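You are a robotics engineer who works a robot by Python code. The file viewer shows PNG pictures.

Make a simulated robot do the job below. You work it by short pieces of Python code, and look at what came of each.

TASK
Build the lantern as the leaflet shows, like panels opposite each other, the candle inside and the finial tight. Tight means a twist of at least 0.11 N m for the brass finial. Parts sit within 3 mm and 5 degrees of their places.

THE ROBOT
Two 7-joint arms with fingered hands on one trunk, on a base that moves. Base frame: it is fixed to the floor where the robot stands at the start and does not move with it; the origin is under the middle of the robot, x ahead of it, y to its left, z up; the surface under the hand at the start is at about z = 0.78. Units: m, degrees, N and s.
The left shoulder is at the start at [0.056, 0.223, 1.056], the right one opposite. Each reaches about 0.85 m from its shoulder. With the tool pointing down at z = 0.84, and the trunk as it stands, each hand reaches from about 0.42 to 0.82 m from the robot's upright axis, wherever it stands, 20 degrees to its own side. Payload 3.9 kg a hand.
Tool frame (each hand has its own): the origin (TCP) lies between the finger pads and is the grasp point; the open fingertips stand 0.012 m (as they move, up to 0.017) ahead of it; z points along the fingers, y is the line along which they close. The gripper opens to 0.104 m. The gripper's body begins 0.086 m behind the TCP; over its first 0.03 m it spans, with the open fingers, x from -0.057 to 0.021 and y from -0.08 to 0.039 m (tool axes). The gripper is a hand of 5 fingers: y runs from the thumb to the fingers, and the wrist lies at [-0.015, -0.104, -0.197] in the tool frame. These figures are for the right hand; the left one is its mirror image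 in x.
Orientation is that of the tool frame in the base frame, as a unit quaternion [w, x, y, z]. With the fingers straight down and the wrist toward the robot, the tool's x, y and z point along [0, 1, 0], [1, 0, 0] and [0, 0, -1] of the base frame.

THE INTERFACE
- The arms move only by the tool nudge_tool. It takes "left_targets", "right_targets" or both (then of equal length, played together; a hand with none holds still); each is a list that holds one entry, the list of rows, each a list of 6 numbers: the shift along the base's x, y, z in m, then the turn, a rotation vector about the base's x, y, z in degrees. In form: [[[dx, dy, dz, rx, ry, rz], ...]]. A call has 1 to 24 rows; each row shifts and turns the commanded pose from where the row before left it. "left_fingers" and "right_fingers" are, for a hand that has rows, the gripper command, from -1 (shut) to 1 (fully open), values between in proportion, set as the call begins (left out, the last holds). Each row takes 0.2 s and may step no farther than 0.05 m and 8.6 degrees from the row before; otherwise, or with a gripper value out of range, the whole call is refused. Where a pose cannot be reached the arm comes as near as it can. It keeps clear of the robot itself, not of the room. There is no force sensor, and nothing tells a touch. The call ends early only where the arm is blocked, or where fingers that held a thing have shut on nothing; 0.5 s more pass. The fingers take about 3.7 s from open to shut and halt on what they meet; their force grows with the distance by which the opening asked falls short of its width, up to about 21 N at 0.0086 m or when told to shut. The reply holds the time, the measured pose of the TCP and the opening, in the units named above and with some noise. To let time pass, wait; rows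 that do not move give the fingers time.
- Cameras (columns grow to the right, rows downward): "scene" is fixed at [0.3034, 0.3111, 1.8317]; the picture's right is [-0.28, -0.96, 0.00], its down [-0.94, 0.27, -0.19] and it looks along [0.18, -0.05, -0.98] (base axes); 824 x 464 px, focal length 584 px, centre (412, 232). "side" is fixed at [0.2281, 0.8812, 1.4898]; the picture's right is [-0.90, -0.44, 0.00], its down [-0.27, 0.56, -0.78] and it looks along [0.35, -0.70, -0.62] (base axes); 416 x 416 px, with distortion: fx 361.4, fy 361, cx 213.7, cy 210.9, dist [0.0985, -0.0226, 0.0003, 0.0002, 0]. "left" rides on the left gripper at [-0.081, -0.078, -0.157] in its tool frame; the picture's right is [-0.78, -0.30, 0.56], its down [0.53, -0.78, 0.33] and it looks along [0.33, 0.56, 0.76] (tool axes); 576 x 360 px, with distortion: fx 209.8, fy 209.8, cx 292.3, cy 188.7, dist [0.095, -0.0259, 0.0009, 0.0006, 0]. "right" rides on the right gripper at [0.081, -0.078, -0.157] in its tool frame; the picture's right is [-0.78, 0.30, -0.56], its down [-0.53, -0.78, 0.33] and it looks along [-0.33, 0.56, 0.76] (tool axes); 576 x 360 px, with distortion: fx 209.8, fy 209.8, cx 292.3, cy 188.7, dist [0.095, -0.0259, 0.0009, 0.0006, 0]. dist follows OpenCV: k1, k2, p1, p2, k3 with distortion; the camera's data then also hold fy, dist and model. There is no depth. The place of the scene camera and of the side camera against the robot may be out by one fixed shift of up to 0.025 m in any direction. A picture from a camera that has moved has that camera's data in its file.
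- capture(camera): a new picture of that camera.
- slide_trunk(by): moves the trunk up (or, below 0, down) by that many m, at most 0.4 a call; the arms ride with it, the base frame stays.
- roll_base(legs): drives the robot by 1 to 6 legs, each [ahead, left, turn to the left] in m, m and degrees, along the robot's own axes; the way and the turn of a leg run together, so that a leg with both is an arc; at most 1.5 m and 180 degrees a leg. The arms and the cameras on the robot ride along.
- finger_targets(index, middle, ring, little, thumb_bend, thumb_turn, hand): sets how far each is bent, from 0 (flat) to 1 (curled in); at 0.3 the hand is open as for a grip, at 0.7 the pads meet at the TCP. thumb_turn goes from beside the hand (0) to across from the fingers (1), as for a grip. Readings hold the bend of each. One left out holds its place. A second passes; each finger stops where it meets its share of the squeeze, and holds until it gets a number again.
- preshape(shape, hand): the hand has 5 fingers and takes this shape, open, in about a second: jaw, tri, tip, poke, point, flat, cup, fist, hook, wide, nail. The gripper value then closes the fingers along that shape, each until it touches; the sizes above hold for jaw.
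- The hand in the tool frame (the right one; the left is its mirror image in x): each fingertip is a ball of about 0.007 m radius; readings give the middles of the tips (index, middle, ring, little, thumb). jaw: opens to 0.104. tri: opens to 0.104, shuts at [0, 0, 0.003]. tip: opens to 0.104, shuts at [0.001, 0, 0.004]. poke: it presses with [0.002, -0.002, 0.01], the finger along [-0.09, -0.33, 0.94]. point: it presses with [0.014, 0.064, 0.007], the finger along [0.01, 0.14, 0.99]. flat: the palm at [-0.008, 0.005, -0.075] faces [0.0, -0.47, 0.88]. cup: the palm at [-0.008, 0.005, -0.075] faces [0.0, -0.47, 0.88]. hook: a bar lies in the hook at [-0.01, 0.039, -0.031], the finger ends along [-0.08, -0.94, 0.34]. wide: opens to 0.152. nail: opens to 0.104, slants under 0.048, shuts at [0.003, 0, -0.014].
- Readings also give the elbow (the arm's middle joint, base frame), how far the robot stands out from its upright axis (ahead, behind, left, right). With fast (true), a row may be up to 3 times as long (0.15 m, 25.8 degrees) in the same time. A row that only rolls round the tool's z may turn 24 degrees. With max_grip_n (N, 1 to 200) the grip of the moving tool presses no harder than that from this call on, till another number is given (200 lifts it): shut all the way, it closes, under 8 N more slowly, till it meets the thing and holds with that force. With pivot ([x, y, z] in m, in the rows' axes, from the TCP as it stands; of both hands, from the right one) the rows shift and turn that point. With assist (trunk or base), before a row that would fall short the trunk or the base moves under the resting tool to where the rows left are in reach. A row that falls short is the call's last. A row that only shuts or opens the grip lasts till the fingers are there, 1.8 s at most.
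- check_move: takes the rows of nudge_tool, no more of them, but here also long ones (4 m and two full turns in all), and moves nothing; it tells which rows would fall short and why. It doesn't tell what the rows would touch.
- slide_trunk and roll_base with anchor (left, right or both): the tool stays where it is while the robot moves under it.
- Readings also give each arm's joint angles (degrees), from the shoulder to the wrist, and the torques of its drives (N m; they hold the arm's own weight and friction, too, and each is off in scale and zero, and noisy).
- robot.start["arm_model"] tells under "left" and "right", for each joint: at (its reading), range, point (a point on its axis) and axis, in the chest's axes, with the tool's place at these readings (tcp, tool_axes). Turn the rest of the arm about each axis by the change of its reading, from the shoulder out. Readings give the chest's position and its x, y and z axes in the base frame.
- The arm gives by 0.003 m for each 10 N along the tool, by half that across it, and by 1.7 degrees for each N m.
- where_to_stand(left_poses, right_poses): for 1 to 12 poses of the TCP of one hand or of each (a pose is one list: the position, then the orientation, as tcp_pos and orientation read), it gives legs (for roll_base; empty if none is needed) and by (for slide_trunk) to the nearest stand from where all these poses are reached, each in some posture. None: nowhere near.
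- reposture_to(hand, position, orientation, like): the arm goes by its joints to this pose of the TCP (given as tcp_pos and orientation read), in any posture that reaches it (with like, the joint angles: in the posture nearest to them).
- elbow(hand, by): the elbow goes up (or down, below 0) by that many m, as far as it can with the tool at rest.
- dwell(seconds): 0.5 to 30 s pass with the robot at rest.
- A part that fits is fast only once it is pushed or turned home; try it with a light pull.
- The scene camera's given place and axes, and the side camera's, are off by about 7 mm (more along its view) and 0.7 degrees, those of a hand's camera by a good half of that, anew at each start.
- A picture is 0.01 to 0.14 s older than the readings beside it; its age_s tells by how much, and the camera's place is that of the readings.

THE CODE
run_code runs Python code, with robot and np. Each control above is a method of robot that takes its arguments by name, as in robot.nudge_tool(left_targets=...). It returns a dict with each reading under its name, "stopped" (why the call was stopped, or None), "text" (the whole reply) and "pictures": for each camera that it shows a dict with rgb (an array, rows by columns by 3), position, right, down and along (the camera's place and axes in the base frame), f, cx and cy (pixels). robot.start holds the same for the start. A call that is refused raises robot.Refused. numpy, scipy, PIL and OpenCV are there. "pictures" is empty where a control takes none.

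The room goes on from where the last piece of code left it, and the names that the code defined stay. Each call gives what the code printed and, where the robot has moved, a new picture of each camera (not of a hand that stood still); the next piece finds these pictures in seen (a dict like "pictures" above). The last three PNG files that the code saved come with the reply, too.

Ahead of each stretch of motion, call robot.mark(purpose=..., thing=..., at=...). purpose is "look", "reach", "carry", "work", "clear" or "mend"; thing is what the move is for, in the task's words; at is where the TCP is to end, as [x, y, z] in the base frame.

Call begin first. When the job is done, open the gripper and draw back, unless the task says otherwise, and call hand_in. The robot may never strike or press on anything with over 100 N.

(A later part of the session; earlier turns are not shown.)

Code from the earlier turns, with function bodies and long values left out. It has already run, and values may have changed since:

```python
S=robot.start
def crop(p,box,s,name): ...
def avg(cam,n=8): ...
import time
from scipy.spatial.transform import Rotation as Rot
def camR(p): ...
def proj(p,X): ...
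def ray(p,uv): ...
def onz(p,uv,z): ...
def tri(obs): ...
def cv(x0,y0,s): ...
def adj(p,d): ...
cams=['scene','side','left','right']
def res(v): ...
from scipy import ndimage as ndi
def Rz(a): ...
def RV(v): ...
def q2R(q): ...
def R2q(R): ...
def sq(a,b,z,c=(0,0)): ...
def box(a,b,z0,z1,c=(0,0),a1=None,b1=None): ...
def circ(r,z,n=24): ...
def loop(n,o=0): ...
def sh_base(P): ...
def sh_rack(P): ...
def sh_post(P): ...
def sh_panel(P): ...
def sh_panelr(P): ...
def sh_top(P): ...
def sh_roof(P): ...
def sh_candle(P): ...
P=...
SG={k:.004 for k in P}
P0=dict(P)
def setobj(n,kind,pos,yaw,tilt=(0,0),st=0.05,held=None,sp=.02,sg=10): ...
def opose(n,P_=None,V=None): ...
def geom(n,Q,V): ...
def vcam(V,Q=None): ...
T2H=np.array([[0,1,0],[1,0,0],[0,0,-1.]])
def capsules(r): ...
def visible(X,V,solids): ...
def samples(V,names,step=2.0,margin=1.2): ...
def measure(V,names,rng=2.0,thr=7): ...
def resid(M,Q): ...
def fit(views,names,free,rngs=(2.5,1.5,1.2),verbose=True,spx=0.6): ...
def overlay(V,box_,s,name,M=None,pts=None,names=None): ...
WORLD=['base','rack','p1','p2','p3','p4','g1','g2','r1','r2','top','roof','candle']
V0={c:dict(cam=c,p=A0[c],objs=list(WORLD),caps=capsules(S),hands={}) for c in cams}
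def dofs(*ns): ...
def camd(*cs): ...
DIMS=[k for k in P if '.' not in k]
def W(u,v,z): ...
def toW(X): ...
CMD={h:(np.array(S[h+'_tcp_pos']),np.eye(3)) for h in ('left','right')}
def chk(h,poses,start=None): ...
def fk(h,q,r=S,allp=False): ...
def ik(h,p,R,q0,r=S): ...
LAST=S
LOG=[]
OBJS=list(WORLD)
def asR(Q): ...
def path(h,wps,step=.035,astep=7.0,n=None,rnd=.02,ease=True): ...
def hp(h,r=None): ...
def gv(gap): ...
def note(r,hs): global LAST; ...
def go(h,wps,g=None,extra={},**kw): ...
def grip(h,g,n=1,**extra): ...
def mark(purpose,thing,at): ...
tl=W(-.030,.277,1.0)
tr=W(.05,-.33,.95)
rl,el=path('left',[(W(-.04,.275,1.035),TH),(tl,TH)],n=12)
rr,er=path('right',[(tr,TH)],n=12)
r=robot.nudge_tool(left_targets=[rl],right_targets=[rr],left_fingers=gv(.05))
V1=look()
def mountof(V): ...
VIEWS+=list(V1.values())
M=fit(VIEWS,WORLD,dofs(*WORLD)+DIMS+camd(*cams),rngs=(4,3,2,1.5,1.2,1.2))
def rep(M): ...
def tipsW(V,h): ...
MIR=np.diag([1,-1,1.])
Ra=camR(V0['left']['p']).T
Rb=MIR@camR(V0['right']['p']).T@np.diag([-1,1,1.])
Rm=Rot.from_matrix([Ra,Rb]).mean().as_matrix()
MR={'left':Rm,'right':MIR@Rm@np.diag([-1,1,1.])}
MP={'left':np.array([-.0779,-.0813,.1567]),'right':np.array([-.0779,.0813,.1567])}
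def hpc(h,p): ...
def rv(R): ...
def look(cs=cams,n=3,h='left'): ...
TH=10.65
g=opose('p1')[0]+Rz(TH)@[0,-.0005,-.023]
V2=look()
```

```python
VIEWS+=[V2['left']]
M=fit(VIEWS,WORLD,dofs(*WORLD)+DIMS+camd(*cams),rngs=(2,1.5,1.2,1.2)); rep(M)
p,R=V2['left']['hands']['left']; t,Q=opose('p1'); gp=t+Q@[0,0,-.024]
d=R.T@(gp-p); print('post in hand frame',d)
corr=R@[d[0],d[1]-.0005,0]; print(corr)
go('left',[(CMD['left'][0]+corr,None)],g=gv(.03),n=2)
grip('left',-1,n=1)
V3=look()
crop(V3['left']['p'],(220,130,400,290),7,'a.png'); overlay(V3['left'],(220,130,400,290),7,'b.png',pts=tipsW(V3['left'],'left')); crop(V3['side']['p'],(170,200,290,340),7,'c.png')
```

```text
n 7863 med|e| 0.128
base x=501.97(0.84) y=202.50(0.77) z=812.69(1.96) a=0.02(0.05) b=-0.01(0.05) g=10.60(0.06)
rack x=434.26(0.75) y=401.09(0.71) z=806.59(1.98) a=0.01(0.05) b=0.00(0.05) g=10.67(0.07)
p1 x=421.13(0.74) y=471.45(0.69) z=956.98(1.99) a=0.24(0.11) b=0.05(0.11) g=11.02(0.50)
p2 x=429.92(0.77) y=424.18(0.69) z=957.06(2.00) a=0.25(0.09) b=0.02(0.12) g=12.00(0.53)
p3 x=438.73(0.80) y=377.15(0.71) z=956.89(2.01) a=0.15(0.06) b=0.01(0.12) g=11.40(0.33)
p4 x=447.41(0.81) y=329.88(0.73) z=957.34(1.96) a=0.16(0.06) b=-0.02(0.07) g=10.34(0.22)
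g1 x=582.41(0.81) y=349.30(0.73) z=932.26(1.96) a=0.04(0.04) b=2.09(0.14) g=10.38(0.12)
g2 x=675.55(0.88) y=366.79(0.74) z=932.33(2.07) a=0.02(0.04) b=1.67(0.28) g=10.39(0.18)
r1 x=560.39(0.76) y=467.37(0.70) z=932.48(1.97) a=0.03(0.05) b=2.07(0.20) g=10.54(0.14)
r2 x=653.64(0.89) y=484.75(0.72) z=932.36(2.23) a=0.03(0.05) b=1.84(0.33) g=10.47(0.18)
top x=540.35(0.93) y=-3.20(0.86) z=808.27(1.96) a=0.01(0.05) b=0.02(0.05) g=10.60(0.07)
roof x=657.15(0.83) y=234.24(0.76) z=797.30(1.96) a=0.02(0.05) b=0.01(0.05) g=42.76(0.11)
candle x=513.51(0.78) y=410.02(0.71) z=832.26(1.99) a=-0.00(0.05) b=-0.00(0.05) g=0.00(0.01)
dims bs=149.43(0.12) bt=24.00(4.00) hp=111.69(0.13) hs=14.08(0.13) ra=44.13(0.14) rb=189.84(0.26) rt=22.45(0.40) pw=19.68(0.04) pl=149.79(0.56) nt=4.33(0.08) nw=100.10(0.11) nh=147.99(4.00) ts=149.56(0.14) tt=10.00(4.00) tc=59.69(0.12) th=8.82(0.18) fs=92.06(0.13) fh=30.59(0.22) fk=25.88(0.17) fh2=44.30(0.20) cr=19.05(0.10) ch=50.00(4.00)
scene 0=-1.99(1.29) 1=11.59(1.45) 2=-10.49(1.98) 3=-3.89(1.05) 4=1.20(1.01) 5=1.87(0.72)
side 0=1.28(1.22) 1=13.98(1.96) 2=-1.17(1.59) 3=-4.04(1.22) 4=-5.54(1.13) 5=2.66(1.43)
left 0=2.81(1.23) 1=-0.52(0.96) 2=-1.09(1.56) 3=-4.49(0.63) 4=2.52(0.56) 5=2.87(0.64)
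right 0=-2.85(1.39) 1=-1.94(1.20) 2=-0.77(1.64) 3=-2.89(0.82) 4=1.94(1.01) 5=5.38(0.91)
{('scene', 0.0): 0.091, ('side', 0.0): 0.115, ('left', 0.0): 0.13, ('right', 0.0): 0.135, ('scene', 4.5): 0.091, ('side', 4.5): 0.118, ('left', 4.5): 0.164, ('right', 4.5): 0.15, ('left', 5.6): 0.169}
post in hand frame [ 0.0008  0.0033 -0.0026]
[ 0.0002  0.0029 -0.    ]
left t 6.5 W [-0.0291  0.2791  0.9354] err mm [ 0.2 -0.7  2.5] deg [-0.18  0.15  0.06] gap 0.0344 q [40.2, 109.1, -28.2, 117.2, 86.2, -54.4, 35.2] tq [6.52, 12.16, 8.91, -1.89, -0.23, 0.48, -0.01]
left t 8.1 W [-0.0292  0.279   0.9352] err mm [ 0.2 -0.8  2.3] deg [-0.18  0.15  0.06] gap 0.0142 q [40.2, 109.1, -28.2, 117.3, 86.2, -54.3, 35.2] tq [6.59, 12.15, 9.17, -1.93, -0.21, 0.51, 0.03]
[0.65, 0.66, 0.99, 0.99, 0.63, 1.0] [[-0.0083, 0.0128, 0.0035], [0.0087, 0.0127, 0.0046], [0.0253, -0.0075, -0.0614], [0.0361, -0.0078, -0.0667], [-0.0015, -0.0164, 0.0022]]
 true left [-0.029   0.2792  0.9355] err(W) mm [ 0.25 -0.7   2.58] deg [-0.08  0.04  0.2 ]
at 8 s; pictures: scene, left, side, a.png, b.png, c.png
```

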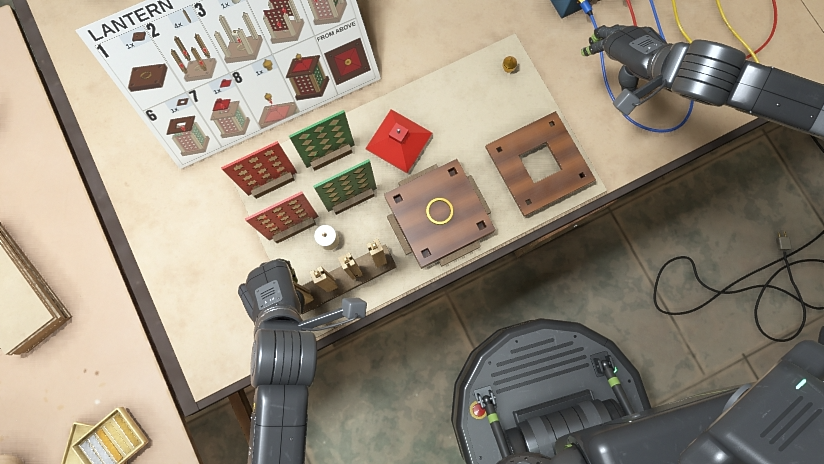

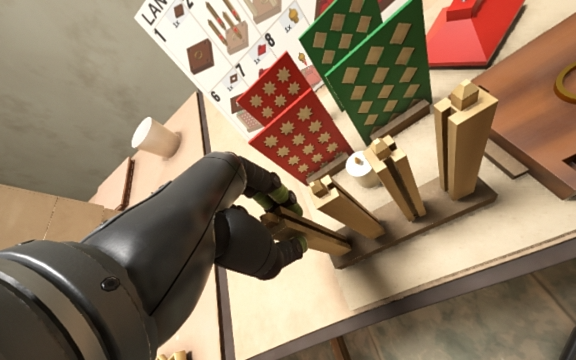

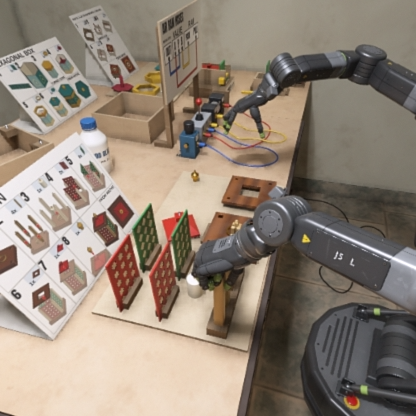

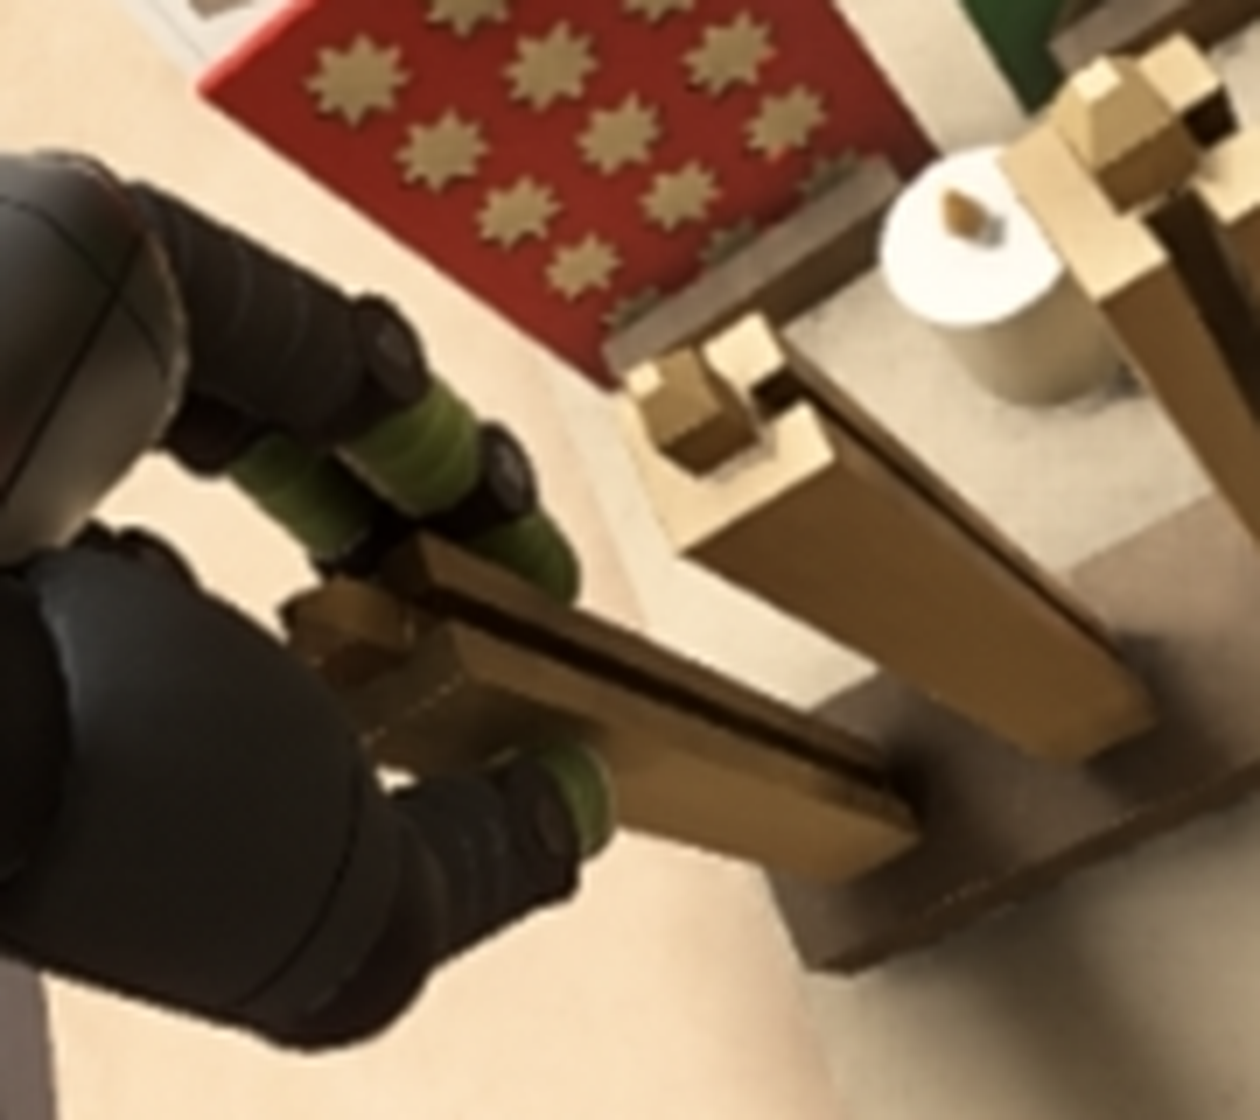

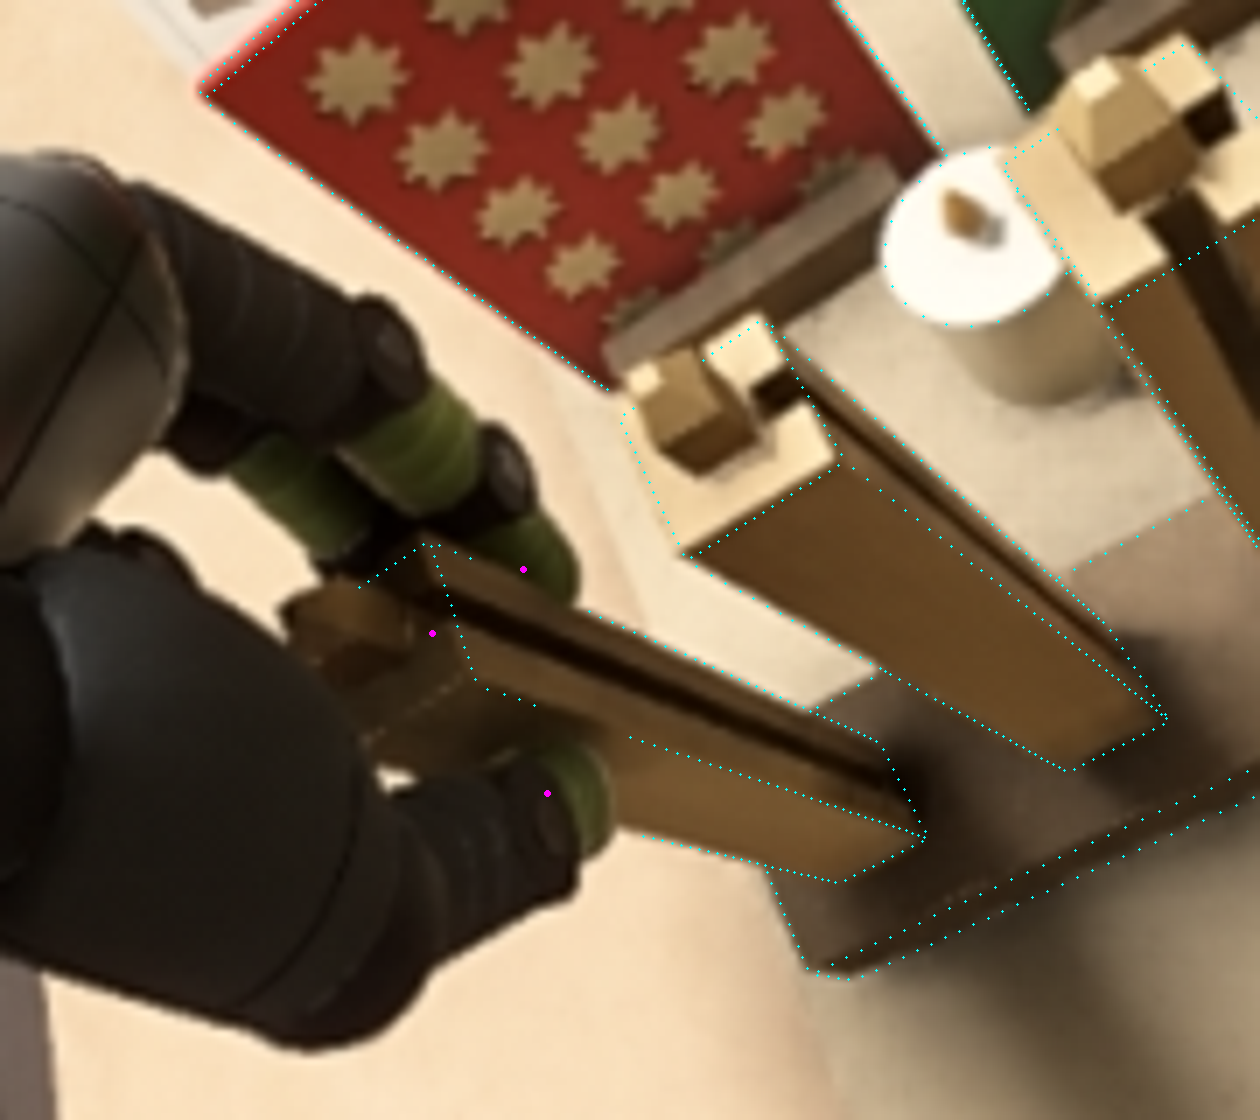

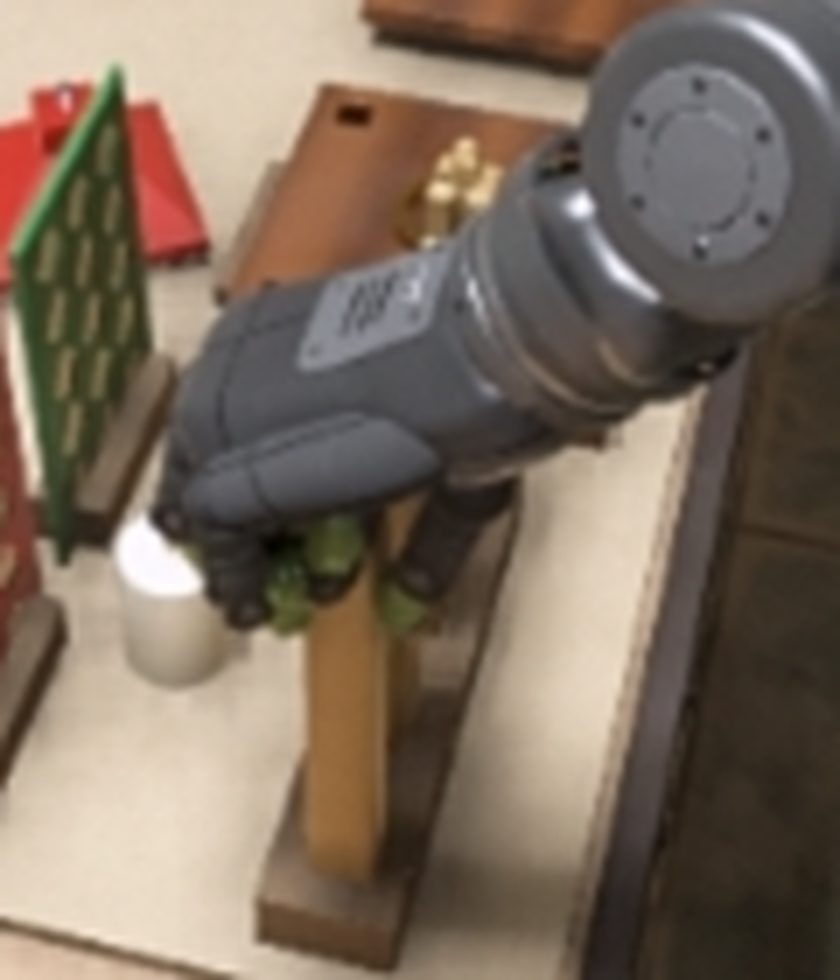

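```python
NV=[0]
def reg(V):
    if V['cam'] in('left','right') and 'id' not in V:
        V['id']=f'v{NV[0]}'; NV[0]+=1
        for i in range(6): k=f"{V['id']}.{i}"; P[k]=P0[k]=0.; SG[k]=.0007 if i<3 else .002
    return V
def vd(*Vs): return [f"{V['id']}.{i}" for V in Vs if 'id' in V for i in range(6)]
def vnom(V,Q=None):
    Q=Q or P; return adj(V['p'],np.array([Q[f"{V['id']}.{i}"] for i in range(6)])) if 'id' in V else V['p']
def vcam(V,Q=None):
    Q=Q or P; return adj(vnom(V,Q),np.array([Q[f"{V['cam']}.{i}"] for i in range(6)]))
def hand(V): return hpc(V['cam'],vnom(V))
def fit(views,names,free,rngs=(2.5,1.5,1.2),verbose=True,spx=0.6,show=None):
    sg=np.array([SG[k] for k in free]); p0=np.array([P0[k] for k in free])
    for rng in rngs:
        M=[m for V in views for m in measure(V,names,rng)]
        w0=np.concatenate([m['w'] for m in M]); offs=np.cumsum([0]+[len(m['w']) for m in M])
        r0=resid(M,P); J=np.zeros((offs[-1],len(free)))
        for j,k in enumerate(free):
            pre=k.split('.')[0]; idx=[i for i,m in enumerate(M) if '.' not in k or m['n']==pre or m['V']['cam']==pre or m['V'].get('id')==pre]
            Q=dict(P); Q[k]+=sg[j]*1e-3
            for i,rr in zip(idx,resid([M[i] for i in idx],Q)): J[offs[i]:offs[i+1],j]=(rr-r0[i])/1e-3
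        r=np.concatenate(r0); x=(np.array([P[k] for k in free])-p0)/sg; d=np.zeros(len(free))
        for it in range(12):
            e=r+J@d; c=max(.3,rng*.6*.7**it); w=w0/(1+(e/c)**2)/spx**2
            A=J.T@(J*w[:,None])+np.eye(len(free)); d=-np.linalg.solve(A,J.T@(w*r)+x)
        for j,k in enumerate(free): P[k]+=d[j]*sg[j]
    sdv=dict(zip(free,np.sqrt(np.diag(np.linalg.inv(A)))*sg)); e=np.concatenate(resid(M,P))
    if verbose:
        print('n',len(e),'med|e|',round(float(np.median(np.abs(e))),3))
        grp={}
        for k in free: grp.setdefault(k.split('.')[0] if '.' in k else 'dims',[]).append(k)
        for g_,ks in grp.items():
            if show is not None and g_ not in show: continue
            f=lambda k:1 if k[-2:] in('.a','.b','.g') else 1000
            print(g_,' '.join(f"{k.split('.')[-1]}={P[k]*f(k):.2f}({sdv[k]*f(k):.2f})" for k in ks))
    return M
def look(cs=cams,n=3,h='left'):
    out={}; ps={c:avg(c,1 if c in('scene','side') else n) for c in cs}; hands={k:(hpc(k,ps[k]) if k in ps else hp(k)) for k in ('left','right')}
    for c in cs: out[c]=reg(dict(cam=c,p=ps[c],objs=list(OBJS),caps=capsules(LAST),hands=hands,r=LAST,cmd=dict(CMD)))
    return out
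def rep(M):
    d={}
    for m,e in zip(M,resid(M,P)): d.setdefault((m['V']['cam'],m['V']['r']['time_s']),[]).append(e)
    print({k:(len(np.concatenate(v)),round(float(np.median(np.abs(np.concatenate(v)))),2)) for k,v in d.items()})
for VV in (V0,V1,V2,V3):
    for V in VV.values(): reg(V)
def setpose(n,kind,t,R,st=3,**kw):
    g=np.degrees(np.arctan2(R[1,0]-R[0,1],R[0,0]+R[1,1])); a=rv(Rz(g).T@R); setobj(n,kind,t,g,tilt=a[:2],st=st,**kw)
setpose('p1a','post',*opose('p1'))
for V in V3.values(): V['objs']=[n if n!='p1' else 'p1a' for n in WORLD]
VIEWS+=[V3['left'],V3['side']]
t=time.time()
M=fit(VIEWS,WORLD+['p1a'],dofs(*WORLD,'p1a')+DIMS+camd(*cams)+vd(*VIEWS),rngs=(2.5,2,1.5,1.2,1.2)); rep(M); print(time.time()-t)
def inhand(n,V):
    p,R=hand(V); t,Q=opose(n); return R.T@(t-p),R.T@Q
t,Q=inhand('p1a',V3['left']); print(t,rv(Q))
```

```text
n 9534 med|e| 0.101
base x=503.62(1.90) y=201.63(1.86) z=813.69(2.18) a=-0.02(0.05) b=-0.03(0.05) g=10.72(0.15)
rack x=435.33(1.81) y=399.75(1.76) z=807.25(2.20) a=0.00(0.05) b=0.01(0.05) g=10.85(0.16)
p1 x=421.44(1.80) y=470.36(1.76) z=956.92(2.07) a=0.01(0.11) b=-0.18(0.11) g=11.18(0.43)
p2 x=430.30(1.80) y=422.91(1.75) z=957.43(2.07) a=0.16(0.08) b=-0.19(0.11) g=11.72(0.41)
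p3 x=439.01(1.80) y=376.18(1.75) z=957.76(2.07) a=-0.04(0.06) b=-0.23(0.11) g=11.28(0.31)
p4 x=448.07(1.81) y=329.21(1.76) z=957.71(2.04) a=-0.01(0.06) b=-0.22(0.09) g=10.65(0.22)
g1 x=583.14(1.87) y=348.62(1.81) z=932.90(2.06) a=0.02(0.04) b=2.12(0.13) g=10.67(0.18)
g2 x=675.97(1.98) y=366.40(1.88) z=933.73(2.20) a=-0.01(0.04) b=1.75(0.28) g=10.64(0.23)
r1 x=560.79(1.86) y=466.30(1.80) z=932.87(2.06) a=0.01(0.04) b=2.14(0.17) g=10.81(0.19)
r2 x=653.63(1.98) y=483.96(1.87) z=933.81(2.26) a=0.00(0.05) b=1.81(0.29) g=10.73(0.23)
top x=542.34(2.12) y=-3.77(2.11) z=810.51(2.17) a=0.00(0.05) b=-0.01(0.05) g=10.84(0.16)
roof x=658.41(2.00) y=233.90(1.92) z=799.24(2.21) a=0.01(0.05) b=0.01(0.05) g=42.87(0.17)
candle x=514.25(1.84) y=408.97(1.77) z=833.12(2.18) a=-0.00(0.05) b=-0.00(0.05) g=-0.00(0.01)
p1a x=421.59(1.83) y=470.26(1.82) z=957.74(2.18) a=0.07(0.21) b=0.26(0.21) g=12.61(0.63)
dims bs=149.60(0.43) bt=24.00(4.00) hp=111.72(0.33) hs=14.19(0.12) ra=44.00(0.17) rb=189.28(0.58) rt=22.75(0.34) pw=19.59(0.07) pl=149.51(0.63) nt=4.38(0.07) nw=99.84(0.30) nh=148.00(4.00) ts=149.29(0.44) tt=10.00(4.00) tc=59.61(0.20) th=8.79(0.19) fs=92.07(0.29) fh=30.28(0.20) fk=26.02(0.17) fh2=43.95(0.21) cr=19.00(0.11) ch=50.00(4.00)
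scene 0=-1.46(2.11) 1=14.27(2.18) 2=-10.04(2.79) 3=0.35(1.38) 4=1.22(1.23) 5=-1.10(2.58)
side 0=3.90(2.41) 1=16.73(2.18) 2=1.09(2.65) 3=0.50(1.17) 4=-9.16(2.25) 5=2.28(2.15)
left 0=3.75(1.85) 1=-0.27(1.81) 2=-1.13(1.89) 3=-1.34(1.94) 4=1.89(1.49) 5=-2.31(2.22)
right 0=-1.43(2.04) 1=-2.88(2.00) 2=-1.01(1.97) 3=0.68(2.20) 4=3.15(2.14) 5=1.86(2.51)
v0 0=-0.42(0.50) 1=0.06(0.54) 2=-0.17(0.55) 3=-0.03(1.17) 4=-0.07(1.23) 5=0.01(1.07)
v1 0=-0.21(0.58) 1=-0.08(0.61) 2=0.06(0.60) 3=-1.26(1.55) 4=0.22(1.68) 5=0.02(1.48)
v2 0=-0.33(0.39) 1=0.51(0.40) 2=-0.24(0.38) 3=0.25(1.06) 4=0.25(1.07) 5=-0.81(1.03)
v3 0=0.13(0.58) 1=-0.08(0.62) 2=-0.12(0.61) 3=1.33(1.58) 4=0.13(1.73) 5=0.18(1.47)
v4 0=0.21(0.38) 1=-0.71(0.38) 2=0.53(0.40) 3=-0.48(1.05) 4=-0.28(1.05) 5=0.34(1.02)
v6 0=0.74(0.38) 1=0.13(0.38) 2=-0.18(0.40) 3=0.11(1.05) 4=0.31(1.06) 5=0.22(1.02)
{('scene', 0.0): (1089, 0.09), ('side', 0.0): (445, 0.12), ('left', 0.0): (935, 0.11), ('right', 0.0): (728, 0.12), ('scene', 4.5): (1096, 0.08), ('side', 4.5): (272, 0.11), ('left', 4.5): (1310, 0.09), ('right', 4.5): (471, 0.11), ('left', 5.6): (1495, 0.11), ('left', 8.1): (1398, 0.11), ('side', 8.1): (295, 0.11)}
11.814665079116821
[-0.0004 -0.0006  0.0226] [0.1597 0.213  1.785 ]
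at 8 s; pictures: none, as the robot has not moved
```

```python
for k in SG:
    if k[0]=='v' and k[1].isdigit(): SG[k]=.00055 if int(k[-1])<3 else .001
def reg(V):
    if V['cam'] in('left','right') and 'id' not in V:
        V['id']=f'v{NV[0]}'; NV[0]+=1
        for i in range(6): k=f"{V['id']}.{i}"; P[k]=P0[k]=0.; SG[k]=.00055 if i<3 else .001
    return V
GR=inhand('p1a',V3['left'])
mark('carry','post',W(.056,.056,.941))
go('left',[(CMD['left'][0]+[0,0,.085],None)],step=.018)
OBJS.remove('p1')
def held_fit(name,kind,GR,cs=('left','side','scene'),h='left',rngs=(5,3.5,2.5,1.5,1.2,1.2),also=[],verbose=True):
    VV=look(cs); Vs=list(VV.values())
    fit([V for V in Vs if 'id' in V],OBJS,vd(*Vs),rngs=(2.5,1.5,1.2),verbose=False)
    p,R=hand(VV[h]); setpose(name,kind,p+R@GR[0],R@GR[1],sp=.004,sg=4)
    for V in Vs: V['objs'].append(name)
    M=fit(Vs,[name],dofs(name),rngs=rngs,verbose=False)
    M=fit(Vs,OBJS+[name],dofs(name,*also)+vd(*Vs),rngs=(1.2,1.2),show=[name]+also,verbose=verbose); rep([m for m in M if m['n']==name])
    G=inhand(name,VV[h]); t,Q=opose(name); Z=Rz(P['base.g']).T; p,R=hand(VV[h])
    print(' in hand',G[0],rv(G[1]),'| W',toW(t),rv(Z@Q),'| hand err',np.round(Z@(p-CMD[h][0])*1000,1),np.round(Z@rv(R@CMD[h][1].T),2))
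    return VV,G
V4,GR=held_fit('p1b','post',GR)
crop(V4['left']['p'],(240,160,400,290),8,'a.png'); overlay(V4['left'],(240,160,400,290),8,'b.png'); overlay(V4['side'],(170,180,290,340),7,'c.png')
```

```text
left t 9.7 W [-0.0311  0.2798  1.0196] err mm [-0.8 -1.4  1.7] deg [-0.1   0.23  0.06] gap 0.0139 q [35.6, 110.1, -10.1, 111.0, 95.9, -66.5, 29.6] tq [6.19, 12.04, 8.98, -2.77, -0.18, 0.45, 0.07]
n 2618 med|e| 0.097
p1b x=421.72(0.26) y=471.56(0.31) z=1040.05(0.49) a=-0.59(0.16) b=0.63(0.17) g=12.13(0.58)
{('left', 9.7): (98, 0.13), ('side', 9.7): (51, 0.3), ('scene', 9.7): (23, 0.16)}
 in hand [0.0001 0.0003 0.0213] [-0.5505  0.5573  1.2863] | W [-0.0303  0.2805  1.0401] [-0.5946  0.6239  1.4138] | hand err [-0.3 -0.9  0.8] [-0.04  0.07  0.19]
at 10 s; pictures: scene, left, side, a.png, b.png, c.png
```

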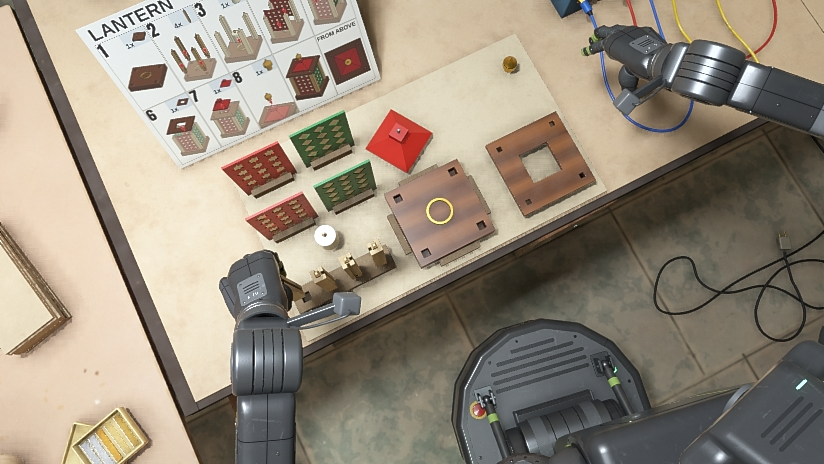

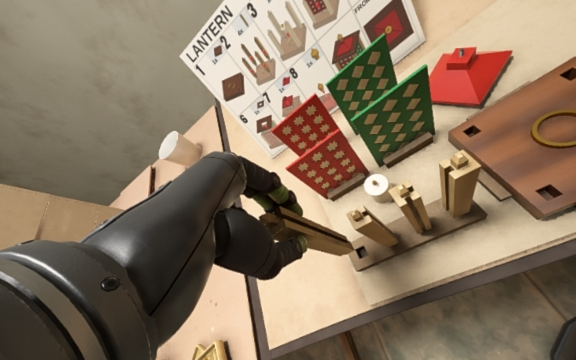

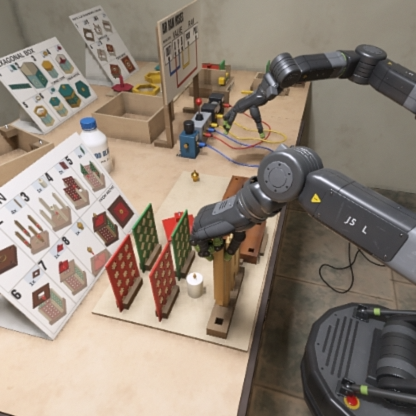

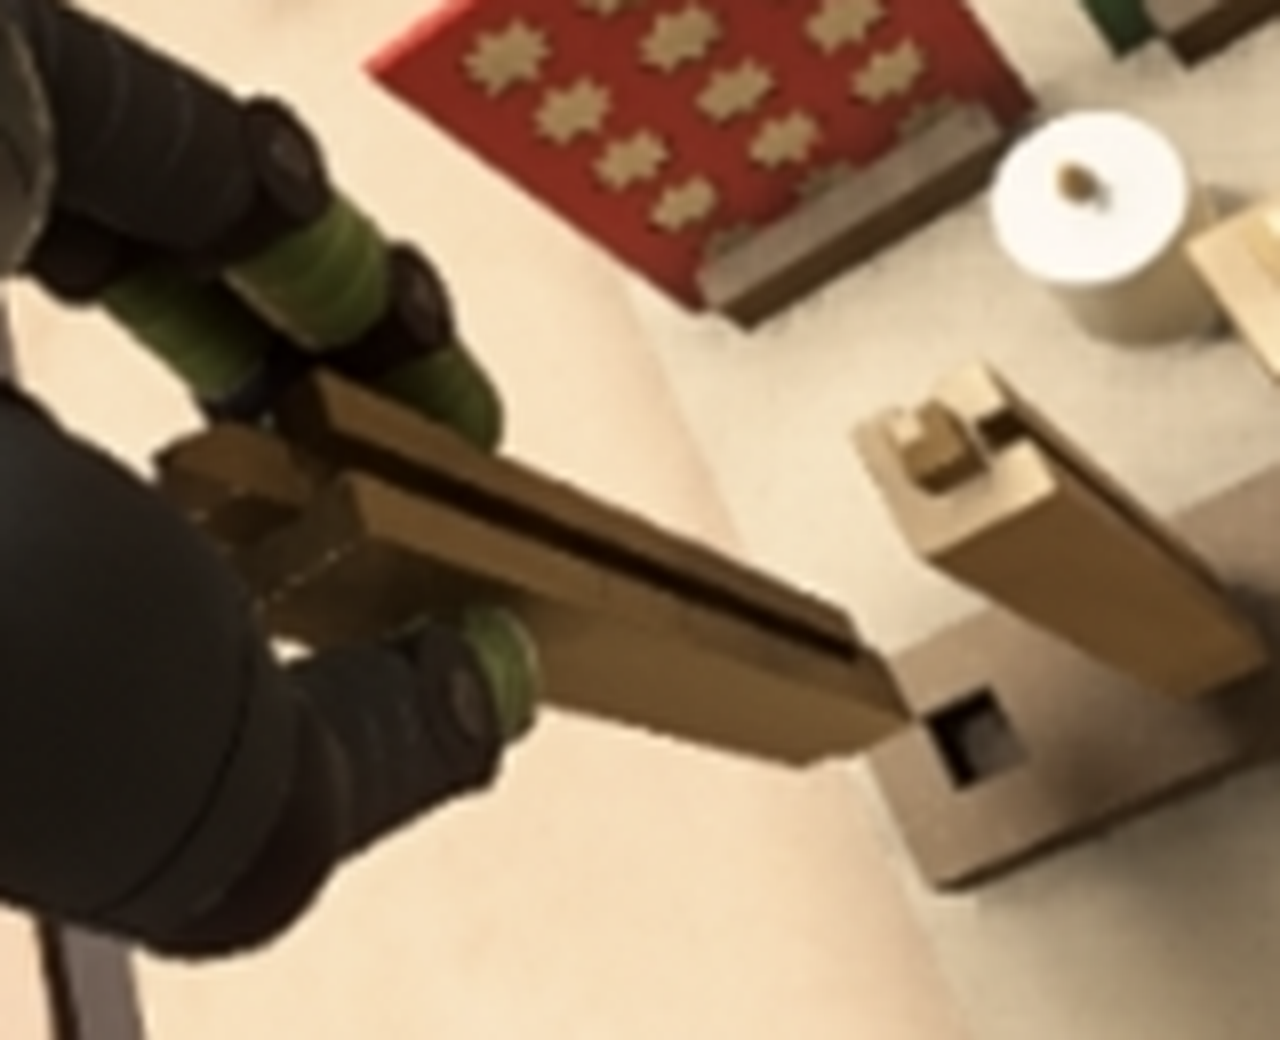

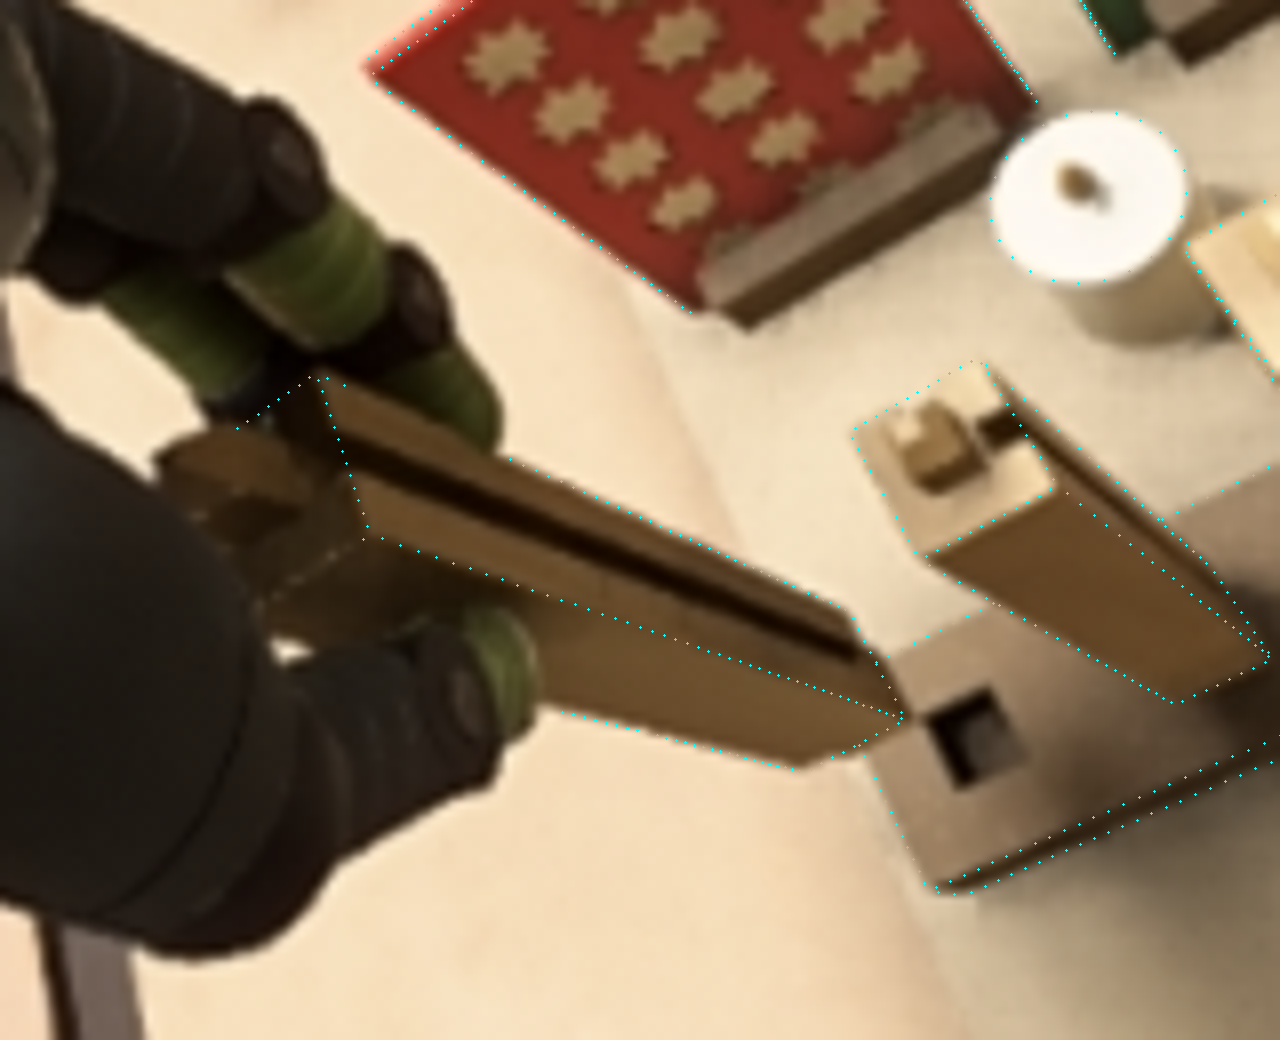

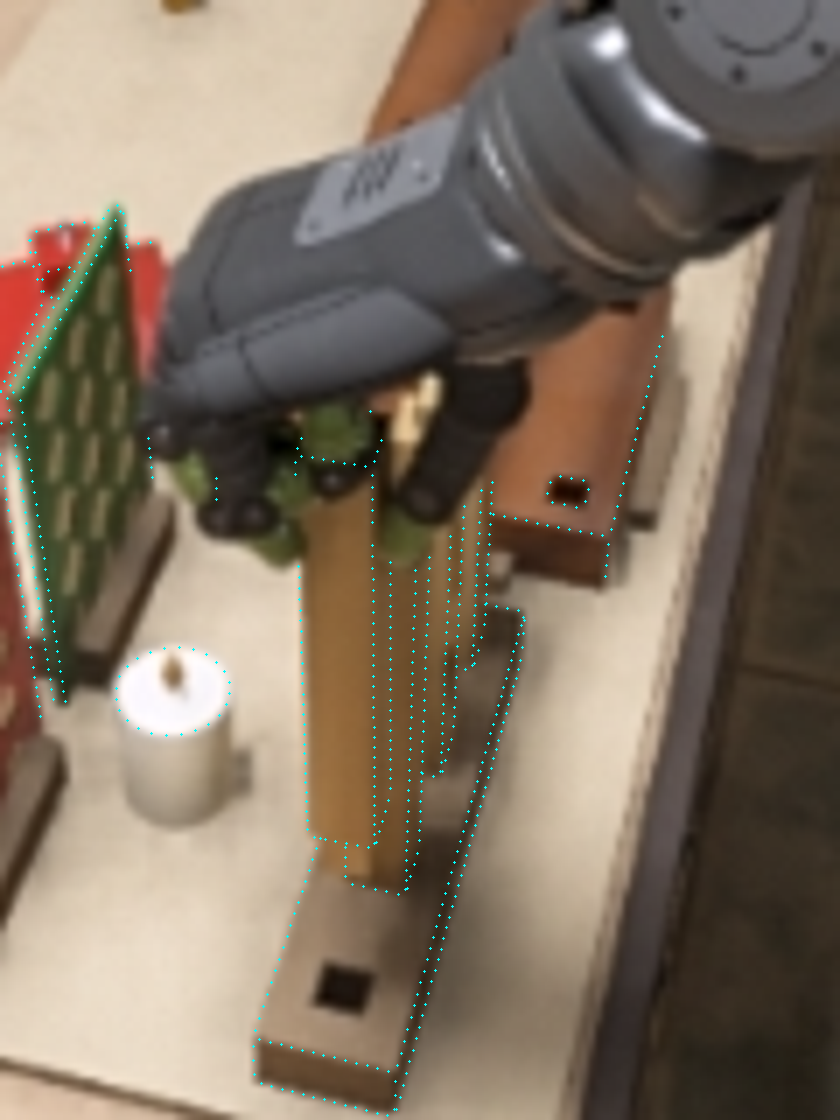

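```python
def want(td,Qd,GR): R=asR(Qd)@GR[1].T; return np.array(td)-R@GR[0],R
TH=P['base.g']; ZP=P['base.z']+P['pl']
p,R=want(W(.056,.056,ZP+.028),TH-90,GR)
go('left',[(W(.025,.27,1.02),TH-12),(W(.045,.14,1.02),TH-58),(p+[0,0,.035],R),(p,R)],step=.035,astep=8)
V5,GR=held_fit('p1c','post',GR)
crop(V5['left']['p'],(240,160,400,290),8,'a.png'); overlay(V5['left'],(240,160,400,290),8,'b.png'); overlay(V5['side'],(160,140,260,280),7,'c.png')
```

```text
left t 12.9 W [0.0542 0.0558 0.9713] err mm [-1.7 -0.4  1.4] deg [0.04 0.03 0.21] gap 0.0139 q [-46.5, 131.0, 54.7, 76.7, 146.8, -69.9, -67.2] tq [17.42, 4.4, 8.47, -2.11, 0.59, 0.27, 0.05]
n 1804 med|e| 0.123
p1c x=547.56(0.55) y=267.72(0.50) z=993.05(0.90) a=-0.67(0.21) b=0.62(0.27) g=-78.98(0.62)
{('left', 12.9): (96, 0.11), ('side', 12.9): (45, 0.2), ('scene', 12.9): (24, 0.14)}
 in hand [0.0006 0.0009 0.0208] [-1.3102  1.1014  1.4519] | W [0.0555 0.0568 0.9931] [ -0.039    1.0136 -89.6955] | hand err [-1.1  1.3  2.4] [ 0.07 -0.08  0.14]
at 13 s; pictures: scene, left, side, a.png, b.png, c.png
```

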